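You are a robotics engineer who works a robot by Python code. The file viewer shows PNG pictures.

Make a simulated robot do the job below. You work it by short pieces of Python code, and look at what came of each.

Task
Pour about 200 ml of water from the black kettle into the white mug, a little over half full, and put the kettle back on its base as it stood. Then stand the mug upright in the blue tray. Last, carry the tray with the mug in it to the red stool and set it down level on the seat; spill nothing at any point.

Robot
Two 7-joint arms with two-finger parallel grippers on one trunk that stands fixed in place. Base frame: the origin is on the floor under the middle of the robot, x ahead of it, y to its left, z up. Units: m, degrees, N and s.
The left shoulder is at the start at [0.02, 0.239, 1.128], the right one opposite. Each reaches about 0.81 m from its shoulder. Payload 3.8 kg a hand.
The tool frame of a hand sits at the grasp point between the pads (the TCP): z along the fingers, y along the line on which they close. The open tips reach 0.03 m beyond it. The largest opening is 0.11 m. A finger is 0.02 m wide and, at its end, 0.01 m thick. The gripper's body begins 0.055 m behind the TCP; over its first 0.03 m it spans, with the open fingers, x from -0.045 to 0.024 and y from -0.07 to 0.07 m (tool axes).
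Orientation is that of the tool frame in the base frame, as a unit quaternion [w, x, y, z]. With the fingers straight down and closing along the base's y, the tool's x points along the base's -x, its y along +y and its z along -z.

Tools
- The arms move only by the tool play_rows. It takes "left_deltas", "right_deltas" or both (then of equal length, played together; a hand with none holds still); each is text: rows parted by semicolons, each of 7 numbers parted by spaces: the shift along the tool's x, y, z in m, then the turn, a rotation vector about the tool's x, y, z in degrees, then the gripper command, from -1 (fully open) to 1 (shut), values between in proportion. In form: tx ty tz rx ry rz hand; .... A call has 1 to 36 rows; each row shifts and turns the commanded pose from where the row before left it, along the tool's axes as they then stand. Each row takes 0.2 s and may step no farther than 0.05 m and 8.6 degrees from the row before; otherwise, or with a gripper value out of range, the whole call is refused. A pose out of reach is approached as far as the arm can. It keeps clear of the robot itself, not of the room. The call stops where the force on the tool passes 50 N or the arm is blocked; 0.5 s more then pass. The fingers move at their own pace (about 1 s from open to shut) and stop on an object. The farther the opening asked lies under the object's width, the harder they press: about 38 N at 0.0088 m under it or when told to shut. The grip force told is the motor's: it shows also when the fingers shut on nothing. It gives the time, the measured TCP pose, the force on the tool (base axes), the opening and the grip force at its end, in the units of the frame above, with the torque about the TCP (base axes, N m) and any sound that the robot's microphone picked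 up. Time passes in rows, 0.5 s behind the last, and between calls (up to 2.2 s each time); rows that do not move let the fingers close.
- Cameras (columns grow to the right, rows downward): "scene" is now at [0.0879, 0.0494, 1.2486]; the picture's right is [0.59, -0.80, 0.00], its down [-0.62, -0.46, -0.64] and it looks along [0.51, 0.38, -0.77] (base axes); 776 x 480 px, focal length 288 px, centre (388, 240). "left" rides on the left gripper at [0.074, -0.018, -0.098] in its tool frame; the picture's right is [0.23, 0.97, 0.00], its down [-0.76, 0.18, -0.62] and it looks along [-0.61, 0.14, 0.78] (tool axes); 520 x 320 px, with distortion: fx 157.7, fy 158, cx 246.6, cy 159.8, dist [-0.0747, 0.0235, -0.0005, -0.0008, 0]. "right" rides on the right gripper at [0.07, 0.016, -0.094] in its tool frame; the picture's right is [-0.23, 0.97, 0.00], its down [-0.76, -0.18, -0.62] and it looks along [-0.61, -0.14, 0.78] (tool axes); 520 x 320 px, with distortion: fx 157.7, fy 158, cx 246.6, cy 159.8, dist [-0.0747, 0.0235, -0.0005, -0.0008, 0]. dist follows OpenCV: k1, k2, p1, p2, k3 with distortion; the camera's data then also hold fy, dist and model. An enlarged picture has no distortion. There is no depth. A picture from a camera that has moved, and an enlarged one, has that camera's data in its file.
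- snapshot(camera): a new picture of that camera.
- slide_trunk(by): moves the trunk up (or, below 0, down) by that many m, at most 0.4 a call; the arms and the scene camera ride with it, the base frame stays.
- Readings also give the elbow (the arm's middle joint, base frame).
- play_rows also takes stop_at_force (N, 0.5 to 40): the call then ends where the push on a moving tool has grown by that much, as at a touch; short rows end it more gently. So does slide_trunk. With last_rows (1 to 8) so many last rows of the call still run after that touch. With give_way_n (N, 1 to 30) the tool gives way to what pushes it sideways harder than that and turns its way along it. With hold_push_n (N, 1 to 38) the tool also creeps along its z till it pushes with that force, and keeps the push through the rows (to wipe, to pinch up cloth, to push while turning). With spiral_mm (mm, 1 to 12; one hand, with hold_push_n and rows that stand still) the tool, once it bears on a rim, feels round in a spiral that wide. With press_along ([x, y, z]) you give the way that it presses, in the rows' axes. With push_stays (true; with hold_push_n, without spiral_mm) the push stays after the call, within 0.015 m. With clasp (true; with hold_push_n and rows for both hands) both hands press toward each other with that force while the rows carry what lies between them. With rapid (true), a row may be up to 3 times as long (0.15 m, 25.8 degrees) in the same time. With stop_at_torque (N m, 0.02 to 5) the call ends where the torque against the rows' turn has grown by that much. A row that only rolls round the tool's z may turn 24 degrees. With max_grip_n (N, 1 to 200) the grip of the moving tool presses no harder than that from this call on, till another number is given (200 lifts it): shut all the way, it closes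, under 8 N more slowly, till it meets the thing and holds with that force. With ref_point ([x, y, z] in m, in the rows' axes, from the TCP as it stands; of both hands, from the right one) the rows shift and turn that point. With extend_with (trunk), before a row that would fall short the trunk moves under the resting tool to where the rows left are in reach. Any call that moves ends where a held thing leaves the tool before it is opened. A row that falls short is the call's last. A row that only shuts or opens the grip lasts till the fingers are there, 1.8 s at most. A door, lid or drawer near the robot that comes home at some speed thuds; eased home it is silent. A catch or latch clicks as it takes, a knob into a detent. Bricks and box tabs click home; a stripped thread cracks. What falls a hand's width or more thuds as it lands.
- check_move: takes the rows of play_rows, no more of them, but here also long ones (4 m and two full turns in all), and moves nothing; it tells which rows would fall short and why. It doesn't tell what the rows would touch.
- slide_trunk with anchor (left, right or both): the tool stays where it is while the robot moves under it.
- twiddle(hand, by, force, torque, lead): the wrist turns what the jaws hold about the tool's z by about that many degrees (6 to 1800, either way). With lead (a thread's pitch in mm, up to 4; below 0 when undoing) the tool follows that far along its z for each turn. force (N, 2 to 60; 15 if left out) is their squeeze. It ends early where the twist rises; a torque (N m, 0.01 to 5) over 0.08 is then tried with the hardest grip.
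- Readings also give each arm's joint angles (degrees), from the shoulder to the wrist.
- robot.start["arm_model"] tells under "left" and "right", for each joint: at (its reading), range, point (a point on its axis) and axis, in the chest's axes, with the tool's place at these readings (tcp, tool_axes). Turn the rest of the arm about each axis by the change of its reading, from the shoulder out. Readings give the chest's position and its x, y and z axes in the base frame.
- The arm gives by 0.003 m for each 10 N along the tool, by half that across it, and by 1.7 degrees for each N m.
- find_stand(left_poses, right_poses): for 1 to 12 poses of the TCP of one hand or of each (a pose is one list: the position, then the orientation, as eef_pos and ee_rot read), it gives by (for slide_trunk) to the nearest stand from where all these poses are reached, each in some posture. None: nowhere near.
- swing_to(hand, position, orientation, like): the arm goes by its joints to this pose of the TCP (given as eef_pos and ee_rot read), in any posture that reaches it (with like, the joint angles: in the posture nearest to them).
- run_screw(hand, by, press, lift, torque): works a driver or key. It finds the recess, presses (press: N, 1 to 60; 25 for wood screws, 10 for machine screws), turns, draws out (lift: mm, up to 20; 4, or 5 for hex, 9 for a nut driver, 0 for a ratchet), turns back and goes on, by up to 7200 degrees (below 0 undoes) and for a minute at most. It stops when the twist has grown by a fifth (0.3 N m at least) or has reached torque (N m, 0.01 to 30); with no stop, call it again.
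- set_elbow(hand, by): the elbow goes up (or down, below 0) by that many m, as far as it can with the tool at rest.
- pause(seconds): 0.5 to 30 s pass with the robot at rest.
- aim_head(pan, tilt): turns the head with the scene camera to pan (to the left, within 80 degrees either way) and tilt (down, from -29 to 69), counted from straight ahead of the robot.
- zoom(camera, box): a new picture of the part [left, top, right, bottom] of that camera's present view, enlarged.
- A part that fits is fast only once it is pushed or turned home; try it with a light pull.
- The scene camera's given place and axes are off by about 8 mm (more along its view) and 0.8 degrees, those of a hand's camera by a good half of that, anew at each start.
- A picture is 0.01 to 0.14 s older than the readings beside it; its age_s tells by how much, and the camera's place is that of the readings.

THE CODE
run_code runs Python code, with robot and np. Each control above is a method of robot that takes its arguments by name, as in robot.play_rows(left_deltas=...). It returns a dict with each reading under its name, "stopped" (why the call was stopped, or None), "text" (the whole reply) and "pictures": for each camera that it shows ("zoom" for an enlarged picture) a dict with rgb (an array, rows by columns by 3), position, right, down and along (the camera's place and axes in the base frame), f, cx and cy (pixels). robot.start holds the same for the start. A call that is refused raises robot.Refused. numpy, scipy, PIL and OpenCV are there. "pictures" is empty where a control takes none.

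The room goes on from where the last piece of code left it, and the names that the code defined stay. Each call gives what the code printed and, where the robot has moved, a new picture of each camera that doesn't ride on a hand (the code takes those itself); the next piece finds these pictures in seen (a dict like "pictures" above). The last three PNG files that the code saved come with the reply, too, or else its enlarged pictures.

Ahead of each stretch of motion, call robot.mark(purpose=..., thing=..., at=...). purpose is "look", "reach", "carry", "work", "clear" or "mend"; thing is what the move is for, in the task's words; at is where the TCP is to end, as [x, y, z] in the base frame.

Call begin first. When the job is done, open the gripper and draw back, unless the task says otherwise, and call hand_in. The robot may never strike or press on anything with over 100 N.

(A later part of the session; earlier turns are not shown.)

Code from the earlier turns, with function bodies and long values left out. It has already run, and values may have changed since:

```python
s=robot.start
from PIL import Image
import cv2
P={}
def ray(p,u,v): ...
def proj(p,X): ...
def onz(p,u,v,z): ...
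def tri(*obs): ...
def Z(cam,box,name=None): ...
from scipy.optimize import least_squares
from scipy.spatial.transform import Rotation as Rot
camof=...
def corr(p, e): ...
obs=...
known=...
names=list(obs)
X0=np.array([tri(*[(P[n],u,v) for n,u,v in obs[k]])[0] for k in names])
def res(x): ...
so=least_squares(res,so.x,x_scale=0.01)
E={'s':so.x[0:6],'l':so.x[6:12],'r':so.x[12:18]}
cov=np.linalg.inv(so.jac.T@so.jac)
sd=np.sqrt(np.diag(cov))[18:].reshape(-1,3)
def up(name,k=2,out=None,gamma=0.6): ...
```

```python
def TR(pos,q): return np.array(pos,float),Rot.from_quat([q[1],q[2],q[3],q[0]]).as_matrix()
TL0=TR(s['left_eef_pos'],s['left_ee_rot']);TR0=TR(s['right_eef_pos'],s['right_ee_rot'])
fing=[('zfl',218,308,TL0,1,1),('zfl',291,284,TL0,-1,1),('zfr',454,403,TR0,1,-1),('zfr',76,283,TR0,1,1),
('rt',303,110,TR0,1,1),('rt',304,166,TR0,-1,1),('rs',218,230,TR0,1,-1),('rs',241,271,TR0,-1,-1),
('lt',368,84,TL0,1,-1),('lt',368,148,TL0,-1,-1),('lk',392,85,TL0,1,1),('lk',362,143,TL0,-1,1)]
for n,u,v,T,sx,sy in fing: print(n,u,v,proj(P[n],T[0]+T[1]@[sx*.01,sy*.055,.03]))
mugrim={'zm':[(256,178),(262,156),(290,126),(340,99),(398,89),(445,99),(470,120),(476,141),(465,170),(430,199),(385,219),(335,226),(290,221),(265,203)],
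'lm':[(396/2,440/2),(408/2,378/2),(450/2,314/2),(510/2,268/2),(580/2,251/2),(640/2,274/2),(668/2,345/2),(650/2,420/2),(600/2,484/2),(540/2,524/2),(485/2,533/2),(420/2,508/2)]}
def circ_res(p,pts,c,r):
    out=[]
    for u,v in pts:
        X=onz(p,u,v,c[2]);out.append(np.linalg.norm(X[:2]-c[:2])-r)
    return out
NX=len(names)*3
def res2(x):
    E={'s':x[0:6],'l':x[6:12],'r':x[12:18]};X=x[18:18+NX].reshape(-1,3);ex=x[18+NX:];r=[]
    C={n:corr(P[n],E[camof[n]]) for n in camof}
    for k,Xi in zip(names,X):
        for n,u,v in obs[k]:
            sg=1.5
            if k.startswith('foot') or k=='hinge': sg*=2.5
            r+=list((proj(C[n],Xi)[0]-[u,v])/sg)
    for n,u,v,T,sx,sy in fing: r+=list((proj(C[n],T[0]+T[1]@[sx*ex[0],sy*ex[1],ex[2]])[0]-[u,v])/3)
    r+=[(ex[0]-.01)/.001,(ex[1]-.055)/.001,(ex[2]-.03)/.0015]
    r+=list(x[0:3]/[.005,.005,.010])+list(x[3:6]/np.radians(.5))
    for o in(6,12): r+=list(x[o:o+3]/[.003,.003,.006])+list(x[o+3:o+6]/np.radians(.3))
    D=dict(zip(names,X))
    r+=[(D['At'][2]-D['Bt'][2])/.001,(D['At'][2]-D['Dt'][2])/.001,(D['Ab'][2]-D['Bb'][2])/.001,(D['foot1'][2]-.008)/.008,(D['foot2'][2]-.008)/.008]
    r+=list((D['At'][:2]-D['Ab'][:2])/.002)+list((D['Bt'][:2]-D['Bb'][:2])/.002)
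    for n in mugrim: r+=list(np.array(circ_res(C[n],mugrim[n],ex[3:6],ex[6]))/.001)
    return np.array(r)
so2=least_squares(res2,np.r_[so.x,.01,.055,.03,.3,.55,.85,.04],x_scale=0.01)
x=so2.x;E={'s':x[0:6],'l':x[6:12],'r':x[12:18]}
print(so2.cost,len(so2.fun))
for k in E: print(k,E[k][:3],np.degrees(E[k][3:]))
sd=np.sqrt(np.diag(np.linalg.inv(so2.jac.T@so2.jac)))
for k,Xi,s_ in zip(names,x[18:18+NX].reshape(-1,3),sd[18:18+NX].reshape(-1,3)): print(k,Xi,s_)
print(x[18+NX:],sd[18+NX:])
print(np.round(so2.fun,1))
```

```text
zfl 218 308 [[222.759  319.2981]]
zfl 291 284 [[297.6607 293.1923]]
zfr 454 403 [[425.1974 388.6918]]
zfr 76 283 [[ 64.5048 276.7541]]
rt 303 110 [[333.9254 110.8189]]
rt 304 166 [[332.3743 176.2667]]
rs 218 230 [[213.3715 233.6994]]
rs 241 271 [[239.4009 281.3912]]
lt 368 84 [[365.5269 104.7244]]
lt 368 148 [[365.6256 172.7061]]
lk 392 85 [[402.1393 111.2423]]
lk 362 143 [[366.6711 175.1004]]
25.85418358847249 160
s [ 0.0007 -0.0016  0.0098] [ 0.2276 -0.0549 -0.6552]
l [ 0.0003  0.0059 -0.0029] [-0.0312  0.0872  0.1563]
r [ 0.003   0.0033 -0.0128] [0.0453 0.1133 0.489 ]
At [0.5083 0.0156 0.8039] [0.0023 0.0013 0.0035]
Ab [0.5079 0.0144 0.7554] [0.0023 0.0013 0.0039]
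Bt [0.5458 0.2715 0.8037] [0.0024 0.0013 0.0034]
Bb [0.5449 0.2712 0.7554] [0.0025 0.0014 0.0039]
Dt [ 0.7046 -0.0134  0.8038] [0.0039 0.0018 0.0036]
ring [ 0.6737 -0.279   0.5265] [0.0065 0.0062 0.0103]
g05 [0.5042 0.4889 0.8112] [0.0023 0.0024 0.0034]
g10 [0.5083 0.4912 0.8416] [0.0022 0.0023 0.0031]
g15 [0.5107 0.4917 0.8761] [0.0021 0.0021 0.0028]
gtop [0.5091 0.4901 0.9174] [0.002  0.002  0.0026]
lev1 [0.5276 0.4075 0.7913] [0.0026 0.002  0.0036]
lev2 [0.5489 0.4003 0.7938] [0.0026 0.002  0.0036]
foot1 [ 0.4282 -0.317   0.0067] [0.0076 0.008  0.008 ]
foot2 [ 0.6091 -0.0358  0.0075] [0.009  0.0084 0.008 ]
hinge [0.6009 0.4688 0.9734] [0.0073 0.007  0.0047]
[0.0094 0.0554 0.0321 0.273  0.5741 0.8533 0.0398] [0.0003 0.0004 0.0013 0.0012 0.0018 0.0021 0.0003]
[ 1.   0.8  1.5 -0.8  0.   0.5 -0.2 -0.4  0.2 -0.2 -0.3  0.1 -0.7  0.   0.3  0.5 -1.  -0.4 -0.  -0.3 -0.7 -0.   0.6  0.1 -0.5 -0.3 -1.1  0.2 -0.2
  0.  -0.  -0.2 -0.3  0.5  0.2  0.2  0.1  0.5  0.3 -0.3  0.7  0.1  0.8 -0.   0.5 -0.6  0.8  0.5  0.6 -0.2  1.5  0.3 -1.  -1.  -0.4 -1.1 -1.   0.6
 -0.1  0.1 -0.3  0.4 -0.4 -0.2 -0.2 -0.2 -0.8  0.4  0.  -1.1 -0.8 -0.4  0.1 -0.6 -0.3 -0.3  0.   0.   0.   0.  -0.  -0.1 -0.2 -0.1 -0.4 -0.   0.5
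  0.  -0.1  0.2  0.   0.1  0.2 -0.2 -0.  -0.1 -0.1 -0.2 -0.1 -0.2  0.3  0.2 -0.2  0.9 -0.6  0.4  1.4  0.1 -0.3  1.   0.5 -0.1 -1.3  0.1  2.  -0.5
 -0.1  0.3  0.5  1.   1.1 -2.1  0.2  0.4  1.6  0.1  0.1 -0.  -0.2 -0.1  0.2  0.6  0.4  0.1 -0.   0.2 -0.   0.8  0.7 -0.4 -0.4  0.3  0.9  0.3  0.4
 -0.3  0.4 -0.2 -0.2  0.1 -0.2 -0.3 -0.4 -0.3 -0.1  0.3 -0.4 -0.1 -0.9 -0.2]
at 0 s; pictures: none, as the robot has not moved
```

```python
C={n:corr(P[n],E[camof[n]]) for n in camof}
# kettle rim (steel band) points
rimp={'zsp':[(330,316),(380,321),(430,321),(480,316),(530,308),(580,290),(620,266),(648,236)],'rk':[(690/2,470/2),(705/2,430/2),(760/2,378/2),(830/2,328/2),(900/2,288/2),(960/2,260/2)],'lk':[(262,266),(290,262),(320,264)]}
def f(x): return np.concatenate([circ_res(C[n],rimp[n],x[:3],x[3]) for n in rimp])
r=least_squares(f,[.56,.53,.97,.065]);print('rim',r.x,r.fun)
basetop={'zb':[(106,225),(112,265),(150,310),(220,352),(300,371),(380,377),(460,367),(600,300),(635,255),(644,210),(630,160),(125,172)],
'rk':[(645/2,104/2),(610/2,76/2),(560/2,69/2)],'lk':[(352,140),(340,112),(300,85),(255,81),(210,92)]}
def f(x): return np.concatenate([circ_res(C[n],basetop[n],x[:3],x[3]) for n in ['zb']]+[[(x[2]-.78)/10]])
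r=least_squares(f,[.56,.53,.78,.09]);print('base top',r.x,r.fun)
bb=[(125,315),(170,368),(240,405),(320,423),(390,425),(470,412),(540,385),(610,330),(636,290)]
r=least_squares(lambda x:circ_res(C['zb'],bb,np.r_[x[:2],.755],x[2]),[.56,.53,.09]);print('base bottom',r.x,r.fun)
print('spout',tri((C['zsp'],139,235),(C['lk'],399,284)))
print('knob',tri((C['zsp'],384,175),(C['rk'],990/2,380/2)))
print('h top root',tri((C['zh'],332,127),(C['rk'],645/2,492/2)))
print('h top corner',tri((C['zh'],452,133),(C['rk'],490/2,565/2)))
print('h low corner',tri((C['zh'],462,372),(C['rk'],298/2,468/2)))
print('h low root',tri((C['zh'],372,417),(C['rk'],342/2,390/2)))
```

```text
rim [0.5702 0.5265 0.967  0.0596] [ 0.0013  0.0006 -0.     -0.0006  0.0001 -0.0006 -0.0008  0.0003 -0.0007  0.0022  0.0002 -0.0011 -0.0017 -0.0015  0.002   0.0007 -0.0004]
base top [0.5671 0.5212 0.7812 0.09  ] [ 0.0006  0.0009 -0.0007 -0.0006 -0.0011  0.0001  0.0006  0.0008  0.0007 -0.0003 -0.0009 -0.0001  0.0001]
base bottom [0.5731 0.5279 0.0905] [ 0.0004 -0.0004 -0.0003  0.      0.0004  0.0003 -0.     -0.0006  0.0003]
spout (array([0.5161, 0.5849, 0.967 ]), [0.001, 0.001])
knob (array([0.5606, 0.5335, 0.9797]), [0.0008, 0.0008])
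h top root (array([0.6097, 0.4775, 0.9541]), [0.0006, 0.0006])
h top corner (array([0.6464, 0.4409, 0.948 ]), [0.0002, 0.0002])
h low corner (array([0.6605, 0.4412, 0.8293]), [0.0009, 0.0009])
h low root (array([0.6229, 0.4672, 0.8116]), [0.0007, 0.0007])
at 0 s; pictures: none, as the robot has not moved
```

```python
KA=np.array([.571,.527])
def onplane(p,u,v,X0,nrm):
    o,d=ray(p,u,v);return o+d*((X0-o)@nrm)/(d@nrm)
def rect(p,X0,e1,e2,r1,r2,sc=4000):
    a=np.arange(r1[0],r1[1],1/sc);b=np.arange(r2[1],r2[0],-1/sc)
    A,B=np.meshgrid(a,b);X=X0+A[...,None]*e1+B[...,None]*e2
    uv=proj(p,X.reshape(-1,3)).reshape(A.shape+(2,)).astype(np.float32)
    im=cv2.remap(p['rgb'],uv[...,0],uv[...,1],cv2.INTER_CUBIC)
    im=(255*(im/255.)**0.6).astype(np.uint8)
    for t in np.arange(np.ceil(r1[0]*100),r1[1]*100):
        xx=int((t/100-r1[0])*sc);cv2.line(im,(xx,0),(xx,im.shape[0]),(255,255,0) if t%5==0 else (0,200,255),1);cv2.putText(im,str(int(t)),(xx+2,12),0,.4,(255,0,0),1)
    for t in np.arange(np.ceil(r2[0]*100),r2[1]*100):
        yy=int((r2[1]-t/100)*sc);cv2.line(im,(0,yy),(im.shape[1],yy),(255,255,0) if t%5==0 else (0,200,255),1);cv2.putText(im,str(int(t)),(2,yy-2),0,.4,(255,0,0),1)
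    return im
yaw=np.radians(-46.5);H=np.array([np.cos(yaw),np.sin(yaw),0]);N=np.array([-np.sin(yaw),np.cos(yaw),0]);UP=np.array([0,0,1.])
a=rect(C['zk'],np.r_[KA,0],H,UP,(.04,.15),(.78,1.0));b=rect(C['rk'],np.r_[KA,0],H,UP,(.04,.15),(.78,1.0))
Image.fromarray(np.hstack([a,b])).save('h.png')
Image.fromarray(rect(C['zk'],np.r_[KA,0],H,UP,(-.11,.15),(.74,1.02),3000)).save('k.png')
```

```text
at 0 s; pictures: h.png, k.png
```

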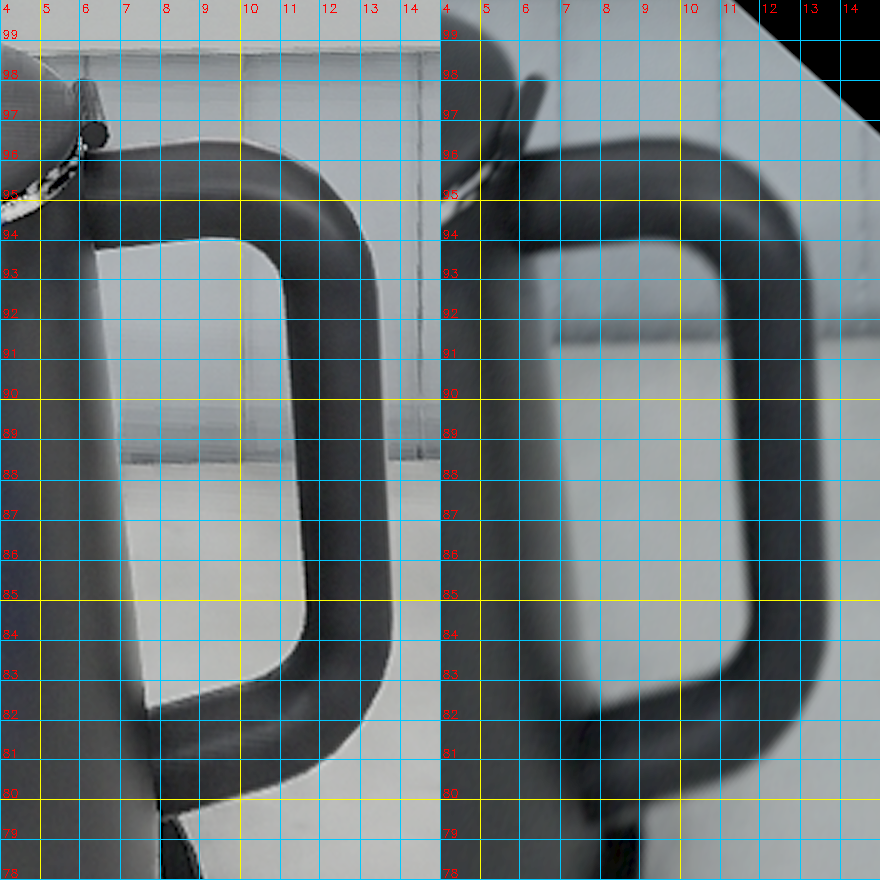

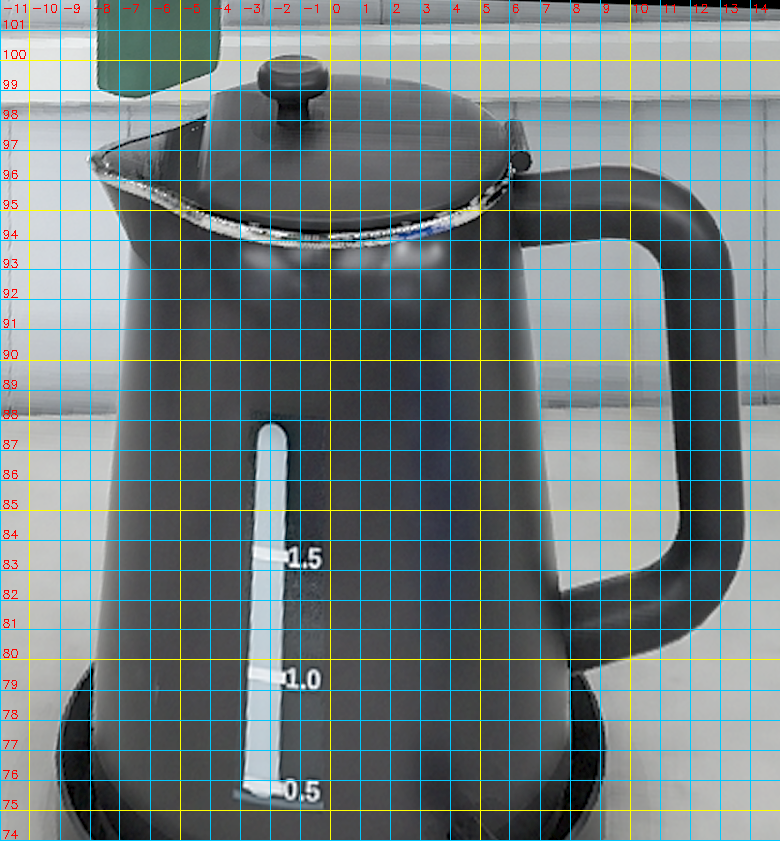

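```python
def top(p,z,rx,ry,sc=1000,g=1.0):
    # top view: image up = +x, image left = +y
    xs=np.arange(rx[1],rx[0],-1/sc);ys=np.arange(ry[1],ry[0],-1/sc)
    Y,X=np.meshgrid(ys,xs);W=np.stack([X,Y,np.full_like(X,z)],-1)
    uv=proj(p,W.reshape(-1,3)).reshape(X.shape+(2,)).astype(np.float32)
    im=cv2.remap(p['rgb'],uv[...,0],uv[...,1],cv2.INTER_CUBIC);im=(255*(im/255.)**g).astype(np.uint8)
    st=0.1 if sc<=1500 else 0.02
    for t in np.arange(np.ceil(rx[0]/st),rx[1]/st):
        yy=int((rx[1]-t*st)*sc);cv2.line(im,(0,yy),(im.shape[1],yy),(255,255,0),1);cv2.putText(im,'x%.2f'%(t*st),(2,yy-2),0,.4,(255,0,255),1)
    for t in np.arange(np.ceil(ry[0]/st),ry[1]/st):
        xx=int((ry[1]-t*st)*sc);cv2.line(im,(xx,0),(xx,im.shape[0]),(255,255,0),1);cv2.putText(im,'%.2f'%(t*st),(xx+2,12),0,.4,(255,0,255),1)
    return im
Image.fromarray(top(C['s0'],.755,(-.1,1.3),(-.6,1.2),700)).save('top.png')
Image.fromarray(np.hstack([top(C['zs'],.5265,(.4,.95),(-.55,0),1200),top(C['rs'],.5265,(.4,.95),(-.55,0),1200)])).save('stool.png')
Z('scene',[530,0,776,100],'zg');camof['zg']='s';up('zg',gamma=.7)
for uv in [(230,313),(400,292),(600,268),(770,246)]: print(onz(C['s0'],*uv,.755))
for uv in [(520/2,0),(270/2,215/2),(90/2,380/2)]: print(onz(C['left0'],*uv,.755))
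for uv in [(620/2,0),(480/2,214/2),(395/2,365/2)]: print(onz(C['right0'],*uv,.755))
```

```text
[0.1083 0.418  0.755 ]
[0.3295 0.1977 0.755 ]
[ 0.6225 -0.0965  0.755 ]
[ 0.9117 -0.3813  0.755 ]
[0.1671 0.3737 0.755 ]
[0.4986 0.045  0.755 ]
[ 1.0472 -0.4957  0.755 ]
[0.3083 0.2289 0.755 ]
[0.5063 0.0177 0.755 ]
[ 0.7828 -0.2473  0.755 ]
at 0 s; pictures: top.png, stool.png, zg_up.png
```

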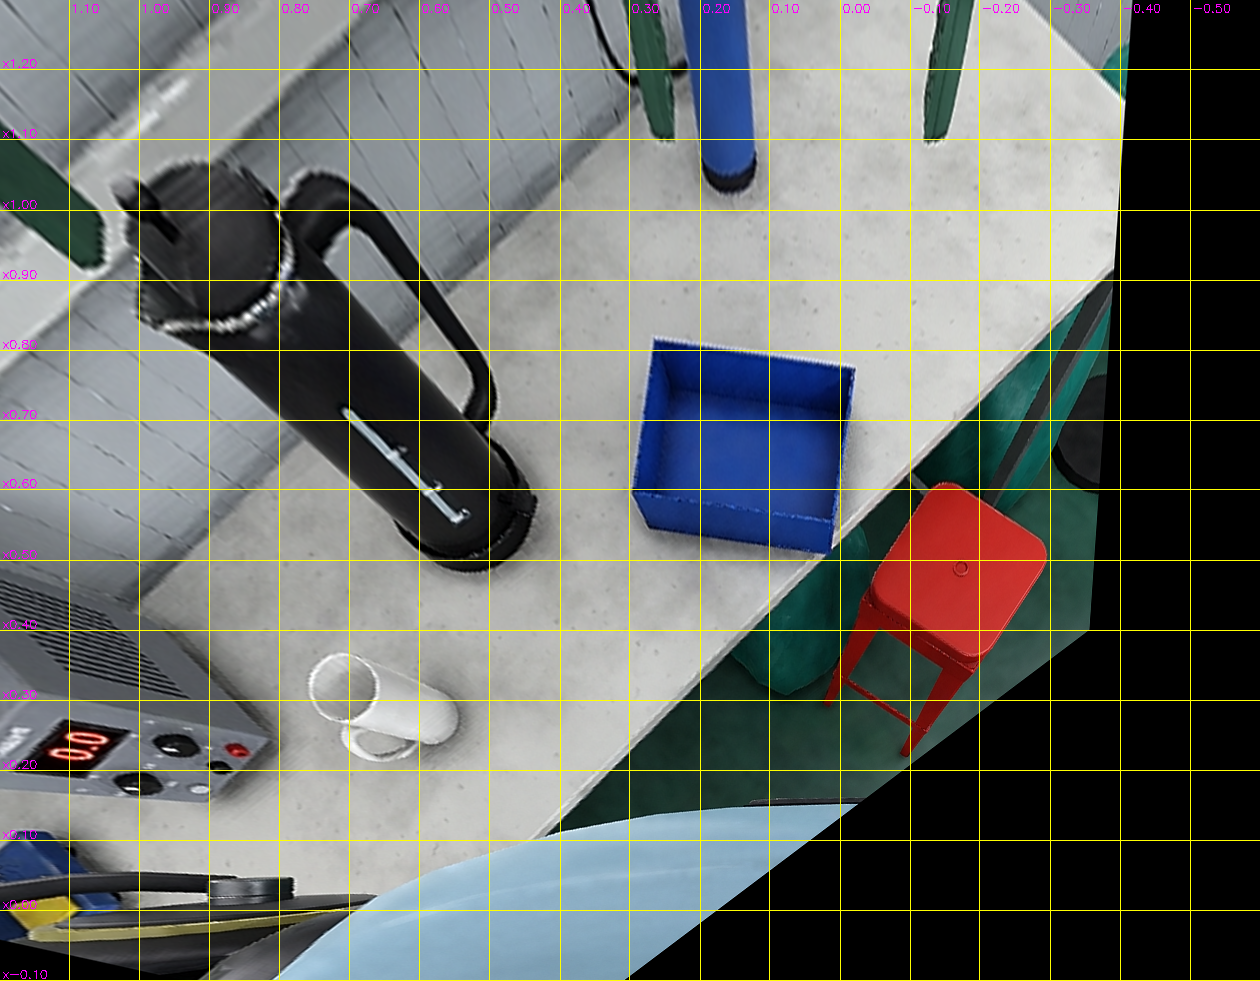

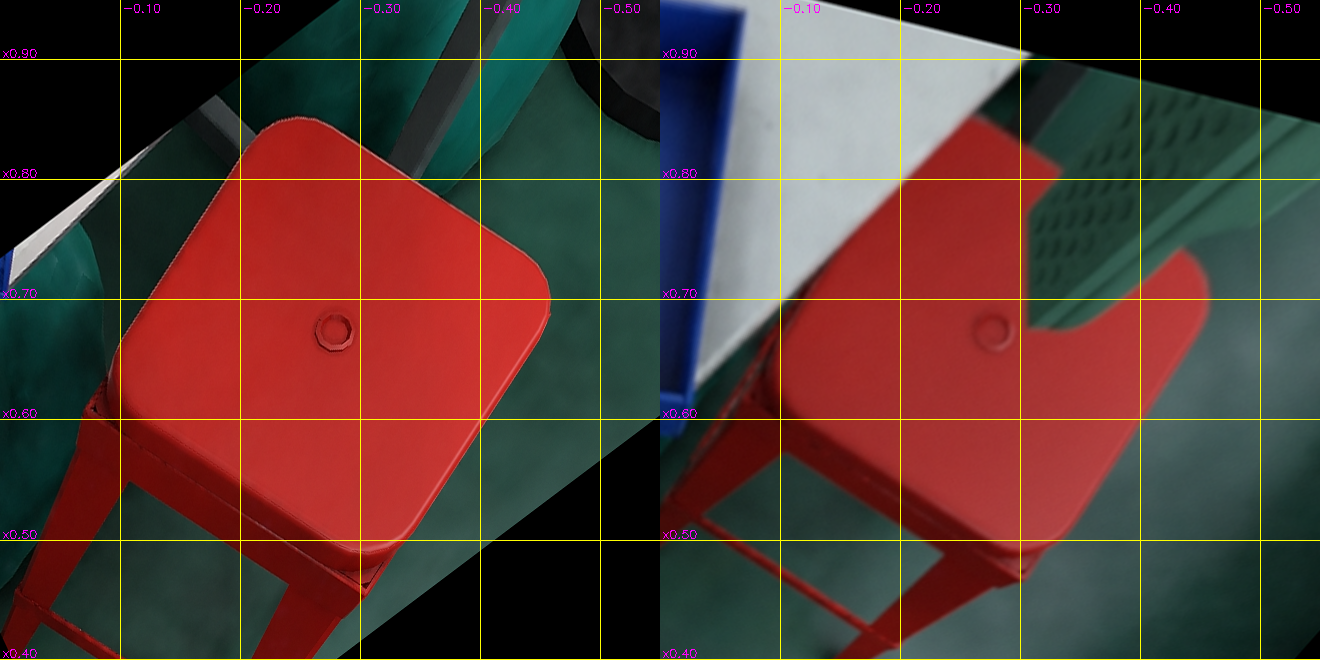

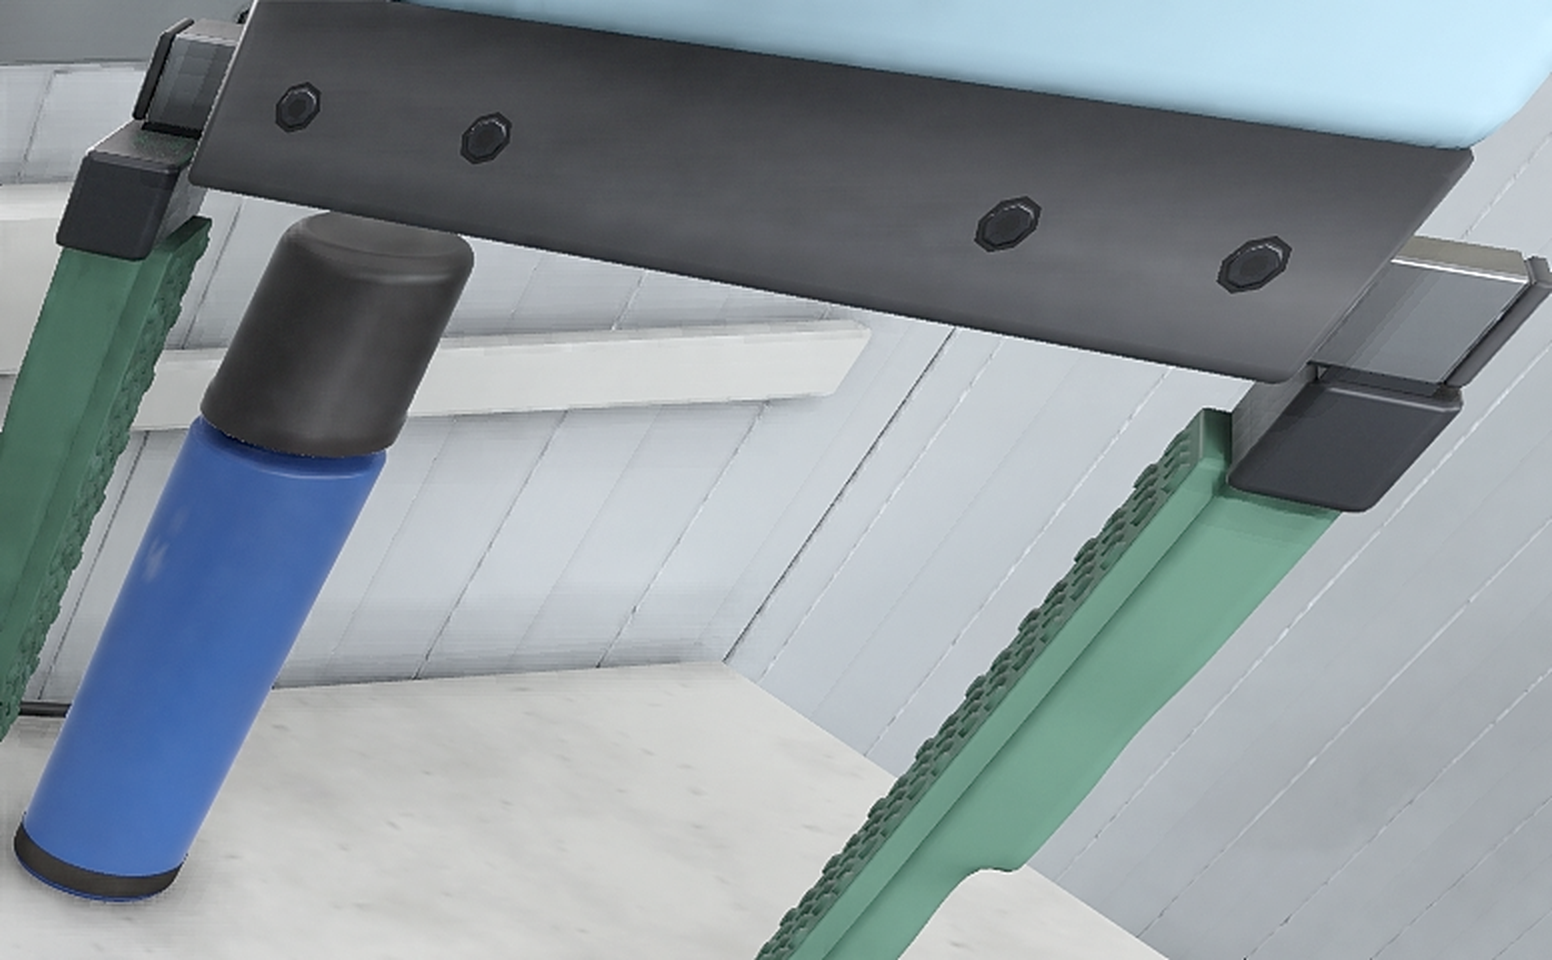

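```python
C['zg']=corr(P['zg'],E['s'])
def tl(T,X): return T[1].T@(X-T[0])
for nm,uv,xx in [('bar L bottom',(190,182),.024),('bar R bottom',(1280,382),.024),('bar R top',(1472,150),.024),('carrier out',(1370,510),.012),('carrier top out',(1462,395),.012),('rack',(1550,275),.012),('finger root out',(1338,512),.01),('pad root',(1203,410),.01),('step out',(1018,868),.01),('step in',(965,875),.01),('mid out',(1135,735),.01)]:
    print(nm,tl(TR0,onplane(C['zg'],uv[0]/2,uv[1]/2,TR0[0]+TR0[1]@[xx,0,0],TR0[1][:,0])))
print('tip out',tl(TR0,onplane(C['zfr'],494,411,TR0[0]+TR0[1]@[.01,0,0],TR0[1][:,0])))
AM=s['arm_model']
def fk(hand,q,chest=None,full=False):
    m=AM[hand];R=np.eye(3);t=np.zeros(3);pts=[]
    for i in range(7):
        a=np.array(m['axis'][i]);a=a/np.linalg.norm(a);p=np.array(m['point'][i])
        pts.append(R@p+t)
        Ri=Rot.from_rotvec(a*np.radians(q[i]-m['at'][i])).as_matrix()
        t=R@(p-Ri@p)+t;R=R@Ri
    ch=np.array([0,0,1.1274 if chest is None else chest])
    pos=R@np.array(m['tcp'])+t+ch;Rt=R@np.array(m['tool_axes']).T
    if full: return pos,Rt,np.array(pts)+ch
    return pos,Rt
def ik(hand,pos,Rt,q0,chest=None,w=0.00002):
    rg=np.array(AM[hand]['range'])
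    def f(q):
        p,R=fk(hand,q,chest)
        return np.r_[p-pos,0.2*Rot.from_matrix(R@Rt.T).as_rotvec(),w*(q-q0)]
    r=least_squares(f,np.clip(q0,rg[:,0]+2.1,rg[:,1]-2.1),bounds=(rg[:,0]+2,rg[:,1]-2))
    return r.x,np.linalg.norm(r.fun[:6])
def quat(R):
    q=Rot.from_matrix(R).as_quat();return [float(q[3]),float(q[0]),float(q[1]),float(q[2])]
def Rax(a,deg): return Rot.from_rotvec(np.array(a,float)/np.linalg.norm(a)*np.radians(deg)).as_matrix()
def Rtool(az,pitch):
    # fingers point to azimuth az, pitch below level; closing axis level; camera below/behind
    a,p=np.radians(az),np.radians(pitch)
    z=np.array([np.cos(a)*np.cos(p),np.sin(a)*np.cos(p),-np.sin(p)]);y=np.array([-np.sin(a),np.cos(a),0])
    return np.stack([np.cross(y,z),y,z],1)
print(Rtool(0,90))
```

```text
bar L bottom [ 0.024   0.0544 -0.0535]
bar R bottom [ 0.024  -0.0542 -0.0534]
bar R top [ 0.024  -0.0542 -0.0729]
carrier out [ 0.012  -0.071  -0.0414]
carrier top out [ 0.012  -0.0701 -0.0523]
rack [ 0.012  -0.0687 -0.0627]
finger root out [ 0.01   -0.0692 -0.0402]
pad root [ 0.01   -0.0527 -0.0467]
step out [ 0.01   -0.0692  0.0023]
step in [ 0.01   -0.0652  0.0047]
mid out [ 0.01   -0.069  -0.0151]
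tip out [ 0.01   -0.0648  0.0304]
[[-1. -0.  0.]
 [ 0.  1.  0.]
 [-0.  0. -1.]]
at 0 s; pictures: none, as the robot has not moved
```

```python
from scipy.spatial.transform import Slerp
from scipy.interpolate import CubicSpline, PchipInterpolator
CMD={'left':TL0,'right':TR0};G={'left':-1.0,'right':-1.0}
def gw(w): return float(np.clip(1-2*w/0.11,-1,1))
def rows_of(T0,poses,grips):
    p,R=T0;out=[]
    for (p1,R1),g in zip(poses,grips):
        d=R.T@(p1-p);rv=np.degrees(Rot.from_matrix(R.T@R1).as_rotvec())
        out.append(' '.join('%.5f'%v for v in d)+' '+' '.join('%.4f'%v for v in rv)+' %.3f'%g);p,R=p1,R1
    return '; '.join(out)
def ease(n):
    t=np.arange(1,n+1)/n;return t*t*(3-2*t)
def lerpT(A,B,t):
    return (A[0]+(B[0]-A[0])*t, A[1]@Rot.from_rotvec(Rot.from_matrix(A[1].T@B[1]).as_rotvec()*t).as_matrix())
def line(A,B,n): return [lerpT(A,B,t) for t in ease(n)]
def spline(Ts,n,ts=None):
    # smooth path through poses, eased at both ends
    ps=np.array([T[0] for T in Ts]);R0=Ts[0][1]
    rv=np.array([Rot.from_matrix(R0.T@T[1]).as_rotvec() for T in Ts])
    if ts is None:
        d=np.linalg.norm(np.diff(ps,axis=0),axis=1)+0.2*np.linalg.norm(np.diff(rv,axis=0),axis=1);ts=np.r_[0,np.cumsum(d)]/d.sum()
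    fp=PchipInterpolator(ts,ps);fr=PchipInterpolator(ts,rv)
    return [(fp(t),R0@Rot.from_rotvec(fr(t)).as_matrix()) for t in ease(n)]
def steps(T0,poses):
    Ts=[T0]+list(poses)
    return max(np.linalg.norm(b[0]-a[0]) for a,b in zip(Ts,Ts[1:])),max(np.degrees(Rot.from_matrix(a[1].T@b[1]).magnitude()) for a,b in zip(Ts,Ts[1:]))
LAST=[s]
def meas(h,r=None):
    r=r or LAST[0];return TR(r[h+'_eef_pos'],r[h+'_ee_rot'])
def report(r,hs):
    print('t',r['clock'],'stopped',r['stopped'])
    for h in hs:
        M=meas(h,r);print(h,'pos',M[0],'dev mm',np.round((M[0]-CMD[h][0])*1000,1),'dev deg',np.round(np.degrees(Rot.from_matrix(M[1]@CMD[h][1].T).as_rotvec()),2),'F',r[h+'_wrist_force'],'T',r[h+'_ft_torque'],'w',r[h+'_width'],'g',r[h+'_grip_force'],'q',r[h+'_joint angles'],'elb',r[h+'_elbow'])
def play(quiet=False,**kw):
    a={};hs=[]
    for h in('left','right'):
        if h in kw:
            poses,gr=kw.pop(h)
            if np.isscalar(gr): gr=[gr]*len(poses)
            a[h+'_deltas']=rows_of(CMD[h],poses,gr);hs.append((h,poses[-1],gr[-1]))
    r=robot.play_rows(**a,**kw);LAST[0]=r
    for h,T,g in hs:
        CMD[h]=T if r['stopped'] is None else meas(h,r);G[h]=g
    if not quiet: report(r,[h for h,_,_ in hs])
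    return r
def check(h,poses): return robot.check_move(**{h+'_deltas':rows_of(CMD[h],poses,[G[h]]*len(poses))})['text']
def kpt(u,z,n=0): return np.r_[KA,0]+u*H+n*N+z*UP
def kgrasp(psi=8,al=54,zc=.910,dl=.017,u=.1232):
    R=Rax(N,-3.4)@Rtool(43.5+psi,al)
    return (kpt(u,zc)+R[:,2]*(dl-.03),R)
print(Rax(N,-3.4)@UP@H)
TG=kgrasp();print(TG)
MUG=np.array([.273,.574]);SP=kpt(-.080,.967)
def pourT(th,yaw,lip,T=None):
    T=T or TG
    R=Rax(UP,yaw)@Rax(N,-th)
    return (lip+R@(T[0]-SP),R@T[1])
q=np.array(s['left_joint angles'])
qg,e=ik('left',*TG,q);print(qg,e,fk('left',qg,full=True)[2][3])
for yaw in(-30,-15,0,15,30):
    qq=qg.copy();print('yaw',yaw)
    for th in(0,30,55,70,85):
        lip=np.r_[MUG,max(.878,.78+.19*np.cos(np.radians(th)))]
        T=pourT(th,yaw,lip);qq,e=ik('left',*T,qq);pts=fk('left',qq,full=True)[2]
        print(th,T[0],np.round(qq),round(e,4),'elbow',pts[3],'wrist',pts[5])
```

```text
-0.05930637357596163
(array([0.6506, 0.4321, 0.9206]), array([[-0.4798, -0.7814,  0.399 ],
       [-0.6583,  0.6213,  0.4251],
       [-0.5801, -0.0587, -0.8124]]))
[-64.     145.      29.9104  72.8034  84.9241 -43.8291  94.4312] 0.03281575986292202 [0.2763 0.4116 1.2238]
yaw -30
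0 [0.3132 0.3742 0.9236] [-51.  83.  43. 142.  53. -74.  73.] 0.0324 elbow [0.0173 0.5612 1.0974] wrist [0.242  0.3644 1.0829]
30 [0.3122 0.3782 1.0061] [-42.  61.  60. 142.  82. -72.  60.] 0.0072 elbow [-0.0565  0.5342  1.0191] wrist [0.1941 0.4296 1.1444]
55 [0.3018 0.4217 1.0292] [-35.  48.  64. 131. 103. -72.  48.] 0.0 elbow [-0.0828  0.4947  0.9578] wrist [0.1656 0.5152 1.1229]
70 [0.2921 0.4621 1.0535] [-30.  45.  66. 120. 116. -76.  45.] 0.0 elbow [-0.076   0.4848  0.9401] wrist [0.1512 0.5752 1.1123]
85 [0.2806 0.51   1.0768] [-26.  44.  68. 108. 127. -80.  45.] 0.0 elbow [-0.0627  0.4835  0.9322] wrist [0.1373 0.6332 1.0966]
yaw -15
0 [0.3635 0.3914 0.9236] [-44.  99.  29. 139.  46. -77. 103.] 0.0 elbow [0.0852 0.5544 1.1583] wrist [0.2694 0.333  1.0779]
30 [0.3616 0.395  1.0061] [-37.  71.  49. 140.  65. -71.  84.] 0.0 elbow [-0.0134  0.5514  1.0498] wrist [0.2302 0.4052 1.143 ]
55 [0.3402 0.4343 1.0292] [-33.  50.  58. 134.  85. -64.  67.] 0.0 elbow [-0.0676  0.5034  0.9626] wrist [0.1845 0.4894 1.1229]
70 [0.3204 0.4708 1.0535] [-28.  43.  64. 126. 100. -66.  59.] 0.0 elbow [-0.072   0.4777  0.9292] wrist [0.155  0.5436 1.1123]
85 [0.2969 0.5141 1.0768] [-23.  39.  69. 117. 112. -70.  56.] 0.0 elbow [-0.0634  0.4622  0.9084] wrist [0.1266 0.596  1.0966]
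yaw 0
0 [0.4077 0.4211 0.9236] [-38. 122.  16. 127.  56. -65. 123.] 0.0 elbow [0.1528 0.5079 1.2489] wrist [0.3319 0.3403 1.0779]
30 [0.4049 0.424  1.0061] [-30.  82.  37. 133.  56. -71. 104.] 0.0 elbow [0.0281 0.5608 1.0943] wrist [0.2754 0.3999 1.143 ]
55 [0.3741 0.4565 1.0292] [-32.  56.  52. 134.  65. -60.  89.] 0.0 elbow [-0.0498  0.5198  0.9825] wrist [0.2094 0.4694 1.1229]
70 [0.3455 0.4866 1.0535] [-30.  45.  61. 131.  80. -57.  78.] 0.0 elbow [-0.0741  0.4839  0.9379] wrist [0.1669 0.5141 1.1123]
85 [0.3116 0.5224 1.0768] [-26.  36.  68. 126.  95. -58.  68.] 0.0 elbow [-0.0754  0.4514  0.9026] wrist [0.1259 0.5574 1.0966]
yaw 15
0 [0.4427 0.4611 0.9236] [-43. 131.  15. 113.  68. -62. 128.] 0.0 elbow [0.1881 0.4784 1.2658] wrist [0.3904 0.3635 1.0779]
30 [0.4392 0.4633 1.0061] [-10. 111.   1. 124.  56. -55. 133.] 0.0 elbow [0.0691 0.5405 1.2342] wrist [0.3204 0.4064 1.143 ]
55 [0.4011 0.4866 1.0292] [-28.  62.  44. 132.  47. -63. 109.] 0.0 elbow [-0.0233  0.5337  1.0011] wrist [0.2386 0.4565 1.1229]
70 [0.3656 0.5084 1.0535] [-30.  48.  55. 133.  56. -55. 101.] 0.0 elbow [-0.0645  0.4956  0.9493] wrist [0.186  0.4887 1.1123]
85 [0.3236 0.5341 1.0768] [-30.  37.  65. 132.  71. -47.  90.] 0.0 elbow [-0.091   0.454   0.9125] wrist [0.1352 0.5199 1.0966]
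yaw 30
0 [0.4661 0.5089 0.9236] [-48. 135.  14.  97.  81. -61. 128.] 0.0 elbow [0.2137 0.4597 1.2634] wrist [0.4408 0.4011 1.0779]
30 [0.4622 0.5101 1.0061] [-23. 115.  10. 114.  58. -59. 143.] 0.0 elbow [0.1018 0.5282 1.2474] wrist [0.3621 0.4244 1.143 ]
55 [0.4193 0.5228 1.0292] [-29.  72.  39. 127.  35. -68. 130.] 0.0 elbow [-0.0005  0.5509  1.0437] wrist [0.2702 0.4516 1.1229]
70 [0.3795 0.5346 1.0535] [-32.  55.  50. 134.  33. -59. 125.] 0.0 elbow [-0.0516  0.5168  0.9777] wrist [0.2111 0.4691 1.1123]
85 [0.3322 0.5486 1.0768] [-35.  41.  60. 137.  38. -46. 121.] 0.0 elbow [-0.0968  0.471   0.9344] wrist [0.1539 0.486  1.0966]
at 0 s; pictures: none, as the robot has not moved
```

```python
TPRE=(TG[0]-0.065*TG[1][:,2],TG[1])
path=[TPRE,TG,(TG[0]+[0,0,.05],TG[1])]+[pourT(th,0,np.r_[MUG+b*H[:2],z]) for th,b,z in[(10,.15,1.01),(30,.04,.96),(55,.01,.9),(70,.008,.88),(85,.008,.88)]]
print(check('left',path))
rng=np.random.default_rng(0)
def sols(h,T,chest=None,n=30):
    rg=np.array(AM[h]['range']);out=[]
    for i in range(n):
        q,e=ik(h,*T,rng.uniform(rg[:,0],rg[:,1]),chest)
        if e<1e-3: out.append(q)
    out.sort(key=lambda q:q[0])
    for q in out: print(np.round(q),fk(h,q,chest,True)[2][3])
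sols('left',TG)
```

```text
left hand would fall short: row 2, 3 (row 2: joint 1, 2 at its end (1 is at the shoulder); short by 0.044 m and 0.0 degrees; another posture of the arm reaches the last pose; with extend_with the robot looks for a place from which the rows are in reach)
[ 56.  12.   1.  59. -15. -86.  40.] [0.2966 0.3083 0.9741]
[ 56.  11.   4.  59. -17. -86.  39.] [0.2978 0.302  0.9736]
[ 57.  21. -15.  59.   0. -88.  49.] [0.2899 0.3462 0.9843]
[ 64.  32. -43.  59.  23. -85.  63.] [0.2837 0.394  1.0215]
[  66.   34.  -49.   59. -152.   83. -114.] [0.2831 0.4019 1.0327]
[  69.  -13.   57.   59.  116.   67. -164.] [0.3252 0.1932 1.0294]
[  73.   38.  -66.   59. -140.   79. -108.] [0.2831 0.4156 1.0614]
[ 88. -17.  96.  59. -95. -47.  12.] [0.3367 0.1739 1.1106]
[  92.   39. -105.   59. -117.   67.  -98.] [0.2885 0.4197 1.1277]
[ 102.  -11.  128.   59. -131.  -32.   22.] [0.3377 0.2002 1.1767]
[ 102.   35. -129.   59.   79.  -57.   86.] [0.2958 0.4032 1.1691]
[ 104.   33. -134.   59.  -98.   55.  -93.] [0.2976 0.3978 1.177 ]
[ 108.   -5.  145.   59.   20.   27. -143.] [0.3344 0.2288 1.2039]
[ 108.   30. -145.   59.   91.  -50.   87.] [0.3021 0.3833 1.1934]
at 0 s; pictures: scene
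```

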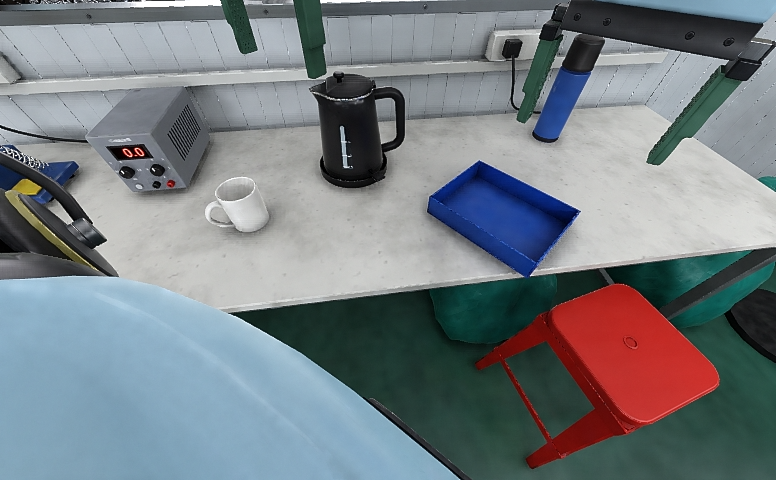

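```python
TPRE=(TG[0]-0.085*TG[1][:,2],TG[1])
q0=np.array(s['left_joint angles'])
for like in([58,24,-22,59,5,-88,52],[64,32,-43,59,23,-85,63],[73,38,-66,59,40,-79,72]):
    qp,e=ik('left',*TPRE,np.array(like,float));print('target',np.round(qp),e)
    for t in np.linspace(0,1,11):
        p,R,pts=fk('left',q0+(qp-q0)*t,full=True);tip=p+.03*R[:,2]
        print(round(t,1),'tip',tip,'z',R[:,2].round(2),'elbow',pts[3],'d kettle',round(np.linalg.norm(tip[:2]-KA),3))
```

```text
target [  58.   24.  -21.   75.    6. -104.   54.] 3.6540479100255186e-06
0.0 tip [0.317  0.3748 1.1163] z [ 0.  0. -1.] elbow [0.0489 0.5051 1.3093] d kettle 0.296
0.1 tip [0.3424 0.4359 1.1125] z [ 0.15  0.01 -0.99] elbow [0.0357 0.533  1.2617] d kettle 0.246
0.2 tip [0.3637 0.4914 1.0971] z [ 0.26  0.03 -0.97] elbow [0.0331 0.5517 1.2096] d kettle 0.21
0.3 tip [0.3847 0.5363 1.0708] z [ 0.33  0.06 -0.94] elbow [0.0417 0.5605 1.1566] d kettle 0.187
0.4 tip [0.4086 0.5666 1.0367] z [ 0.37  0.09 -0.93] elbow [0.0612 0.5592 1.1061] d kettle 0.167
0.5 tip [0.4376 0.5797 0.9999] z [ 0.38  0.13 -0.92] elbow [0.0902 0.5479 1.0612] d kettle 0.143
0.6 tip [0.4723 0.5749 0.9665] z [ 0.38  0.17 -0.91] elbow [0.1268 0.5268 1.0249] d kettle 0.11
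0.7 tip [0.5115 0.553  0.9423] z [ 0.37  0.21 -0.91] elbow [0.168  0.4966 0.9991] d kettle 0.065
0.8 tip [0.553  0.5163 0.932 ] z [ 0.36  0.27 -0.89] elbow [0.2108 0.4583 0.9851] d kettle 0.021
0.9 tip [0.5933 0.4673 0.9391] z [ 0.37  0.34 -0.86] elbow [0.2516 0.4132 0.9833] d kettle 0.064
1.0 tip [0.6287 0.4087 0.9652] z [ 0.4   0.43 -0.81] elbow [0.2872 0.3626 0.9929] d kettle 0.132
target [  65.   35.  -41.   75.   25. -100.   67.] 3.7363762372792617e-06
0.0 tip [0.317  0.3748 1.1163] z [ 0.  0. -1.] elbow [0.0489 0.5051 1.3093] d kettle 0.296
0.1 tip [0.3372 0.4341 1.109 ] z [ 0.12 -0.01 -0.99] elbow [0.0338 0.5309 1.2663] d kettle 0.252
0.2 tip [0.3542 0.4862 1.0895] z [ 0.21  0.   -0.98] elbow [0.0292 0.5491 1.2192] d kettle 0.221
0.3 tip [0.3723 0.5265 1.0593] z [ 0.26  0.02 -0.97] elbow [0.036  0.5592 1.1713] d kettle 0.199
0.4 tip [0.3949 0.5519 1.0228] z [ 0.29  0.03 -0.96] elbow [0.0536 0.5608 1.1257] d kettle 0.178
0.5 tip [0.4239 0.5609 0.9855] z [ 0.29  0.06 -0.95] elbow [0.0811 0.554  1.0855] d kettle 0.151
0.6 tip [0.4593 0.5539 0.9534] z [ 0.29  0.1  -0.95] elbow [0.1164 0.5389 1.0534] d kettle 0.115
0.7 tip [0.5001 0.5328 0.9318] z [ 0.29  0.15 -0.94] elbow [0.157  0.516  1.0313] d kettle 0.071
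0.8 tip [0.5439 0.5    0.9248] z [ 0.31  0.22 -0.92] elbow [0.1998 0.4859 1.0204] d kettle 0.038
0.9 tip [0.5879 0.4581 0.9355] z [ 0.34  0.32 -0.88] elbow [0.2416 0.4494 1.0209] d kettle 0.071
1.0 tip [0.6287 0.4087 0.9652] z [ 0.4   0.43 -0.81] elbow [0.2794 0.4077 1.0324] d kettle 0.132
target [ 77.  42. -65.  75.  42. -93.  77.] 3.7622530198233447e-06
0.0 tip [0.317  0.3748 1.1163] z [ 0.  0. -1.] elbow [0.0489 0.5051 1.3093] d kettle 0.296
0.1 tip [0.3332 0.4331 1.1059] z [ 0.11 -0.02 -0.99] elbow [0.0308 0.5297 1.2691] d kettle 0.256
0.2 tip [0.3472 0.4824 1.0821] z [ 0.18 -0.04 -0.98] elbow [0.0243 0.5476 1.2247] d kettle 0.228
0.3 tip [0.3636 0.5181 1.0478] z [ 0.22 -0.04 -0.97] elbow [0.0299 0.5582 1.1796] d kettle 0.208
0.4 tip [0.386  0.5378 1.0082] z [ 0.24 -0.04 -0.97] elbow [0.0474 0.5612 1.1375] d kettle 0.185
0.5 tip [0.4156 0.5414 0.9696] z [ 0.24 -0.02 -0.97] elbow [0.0753 0.5568 1.1017] d kettle 0.156
0.6 tip [0.4522 0.5307 0.938 ] z [ 0.24  0.02 -0.97] elbow [0.1113 0.5449 1.0748] d kettle 0.119
0.7 tip [0.494  0.5089 0.9185] z [ 0.24  0.08 -0.97] elbow [0.1525 0.5261 1.0589] d kettle 0.079
0.8 tip [0.539  0.4796 0.915 ] z [ 0.27  0.17 -0.95] elbow [0.1956 0.501  1.055 ] d kettle 0.057
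0.9 tip [0.5848 0.4457 0.93  ] z [ 0.32  0.29 -0.9 ] elbow [0.2371 0.4702 1.0631] d kettle 0.082
1.0 tip [0.6287 0.4087 0.9652] z [ 0.4   0.43 -0.81] elbow [0.2738 0.4346 1.0821] d kettle 0.132
at 0 s; pictures: none, as the robot has not moved
```

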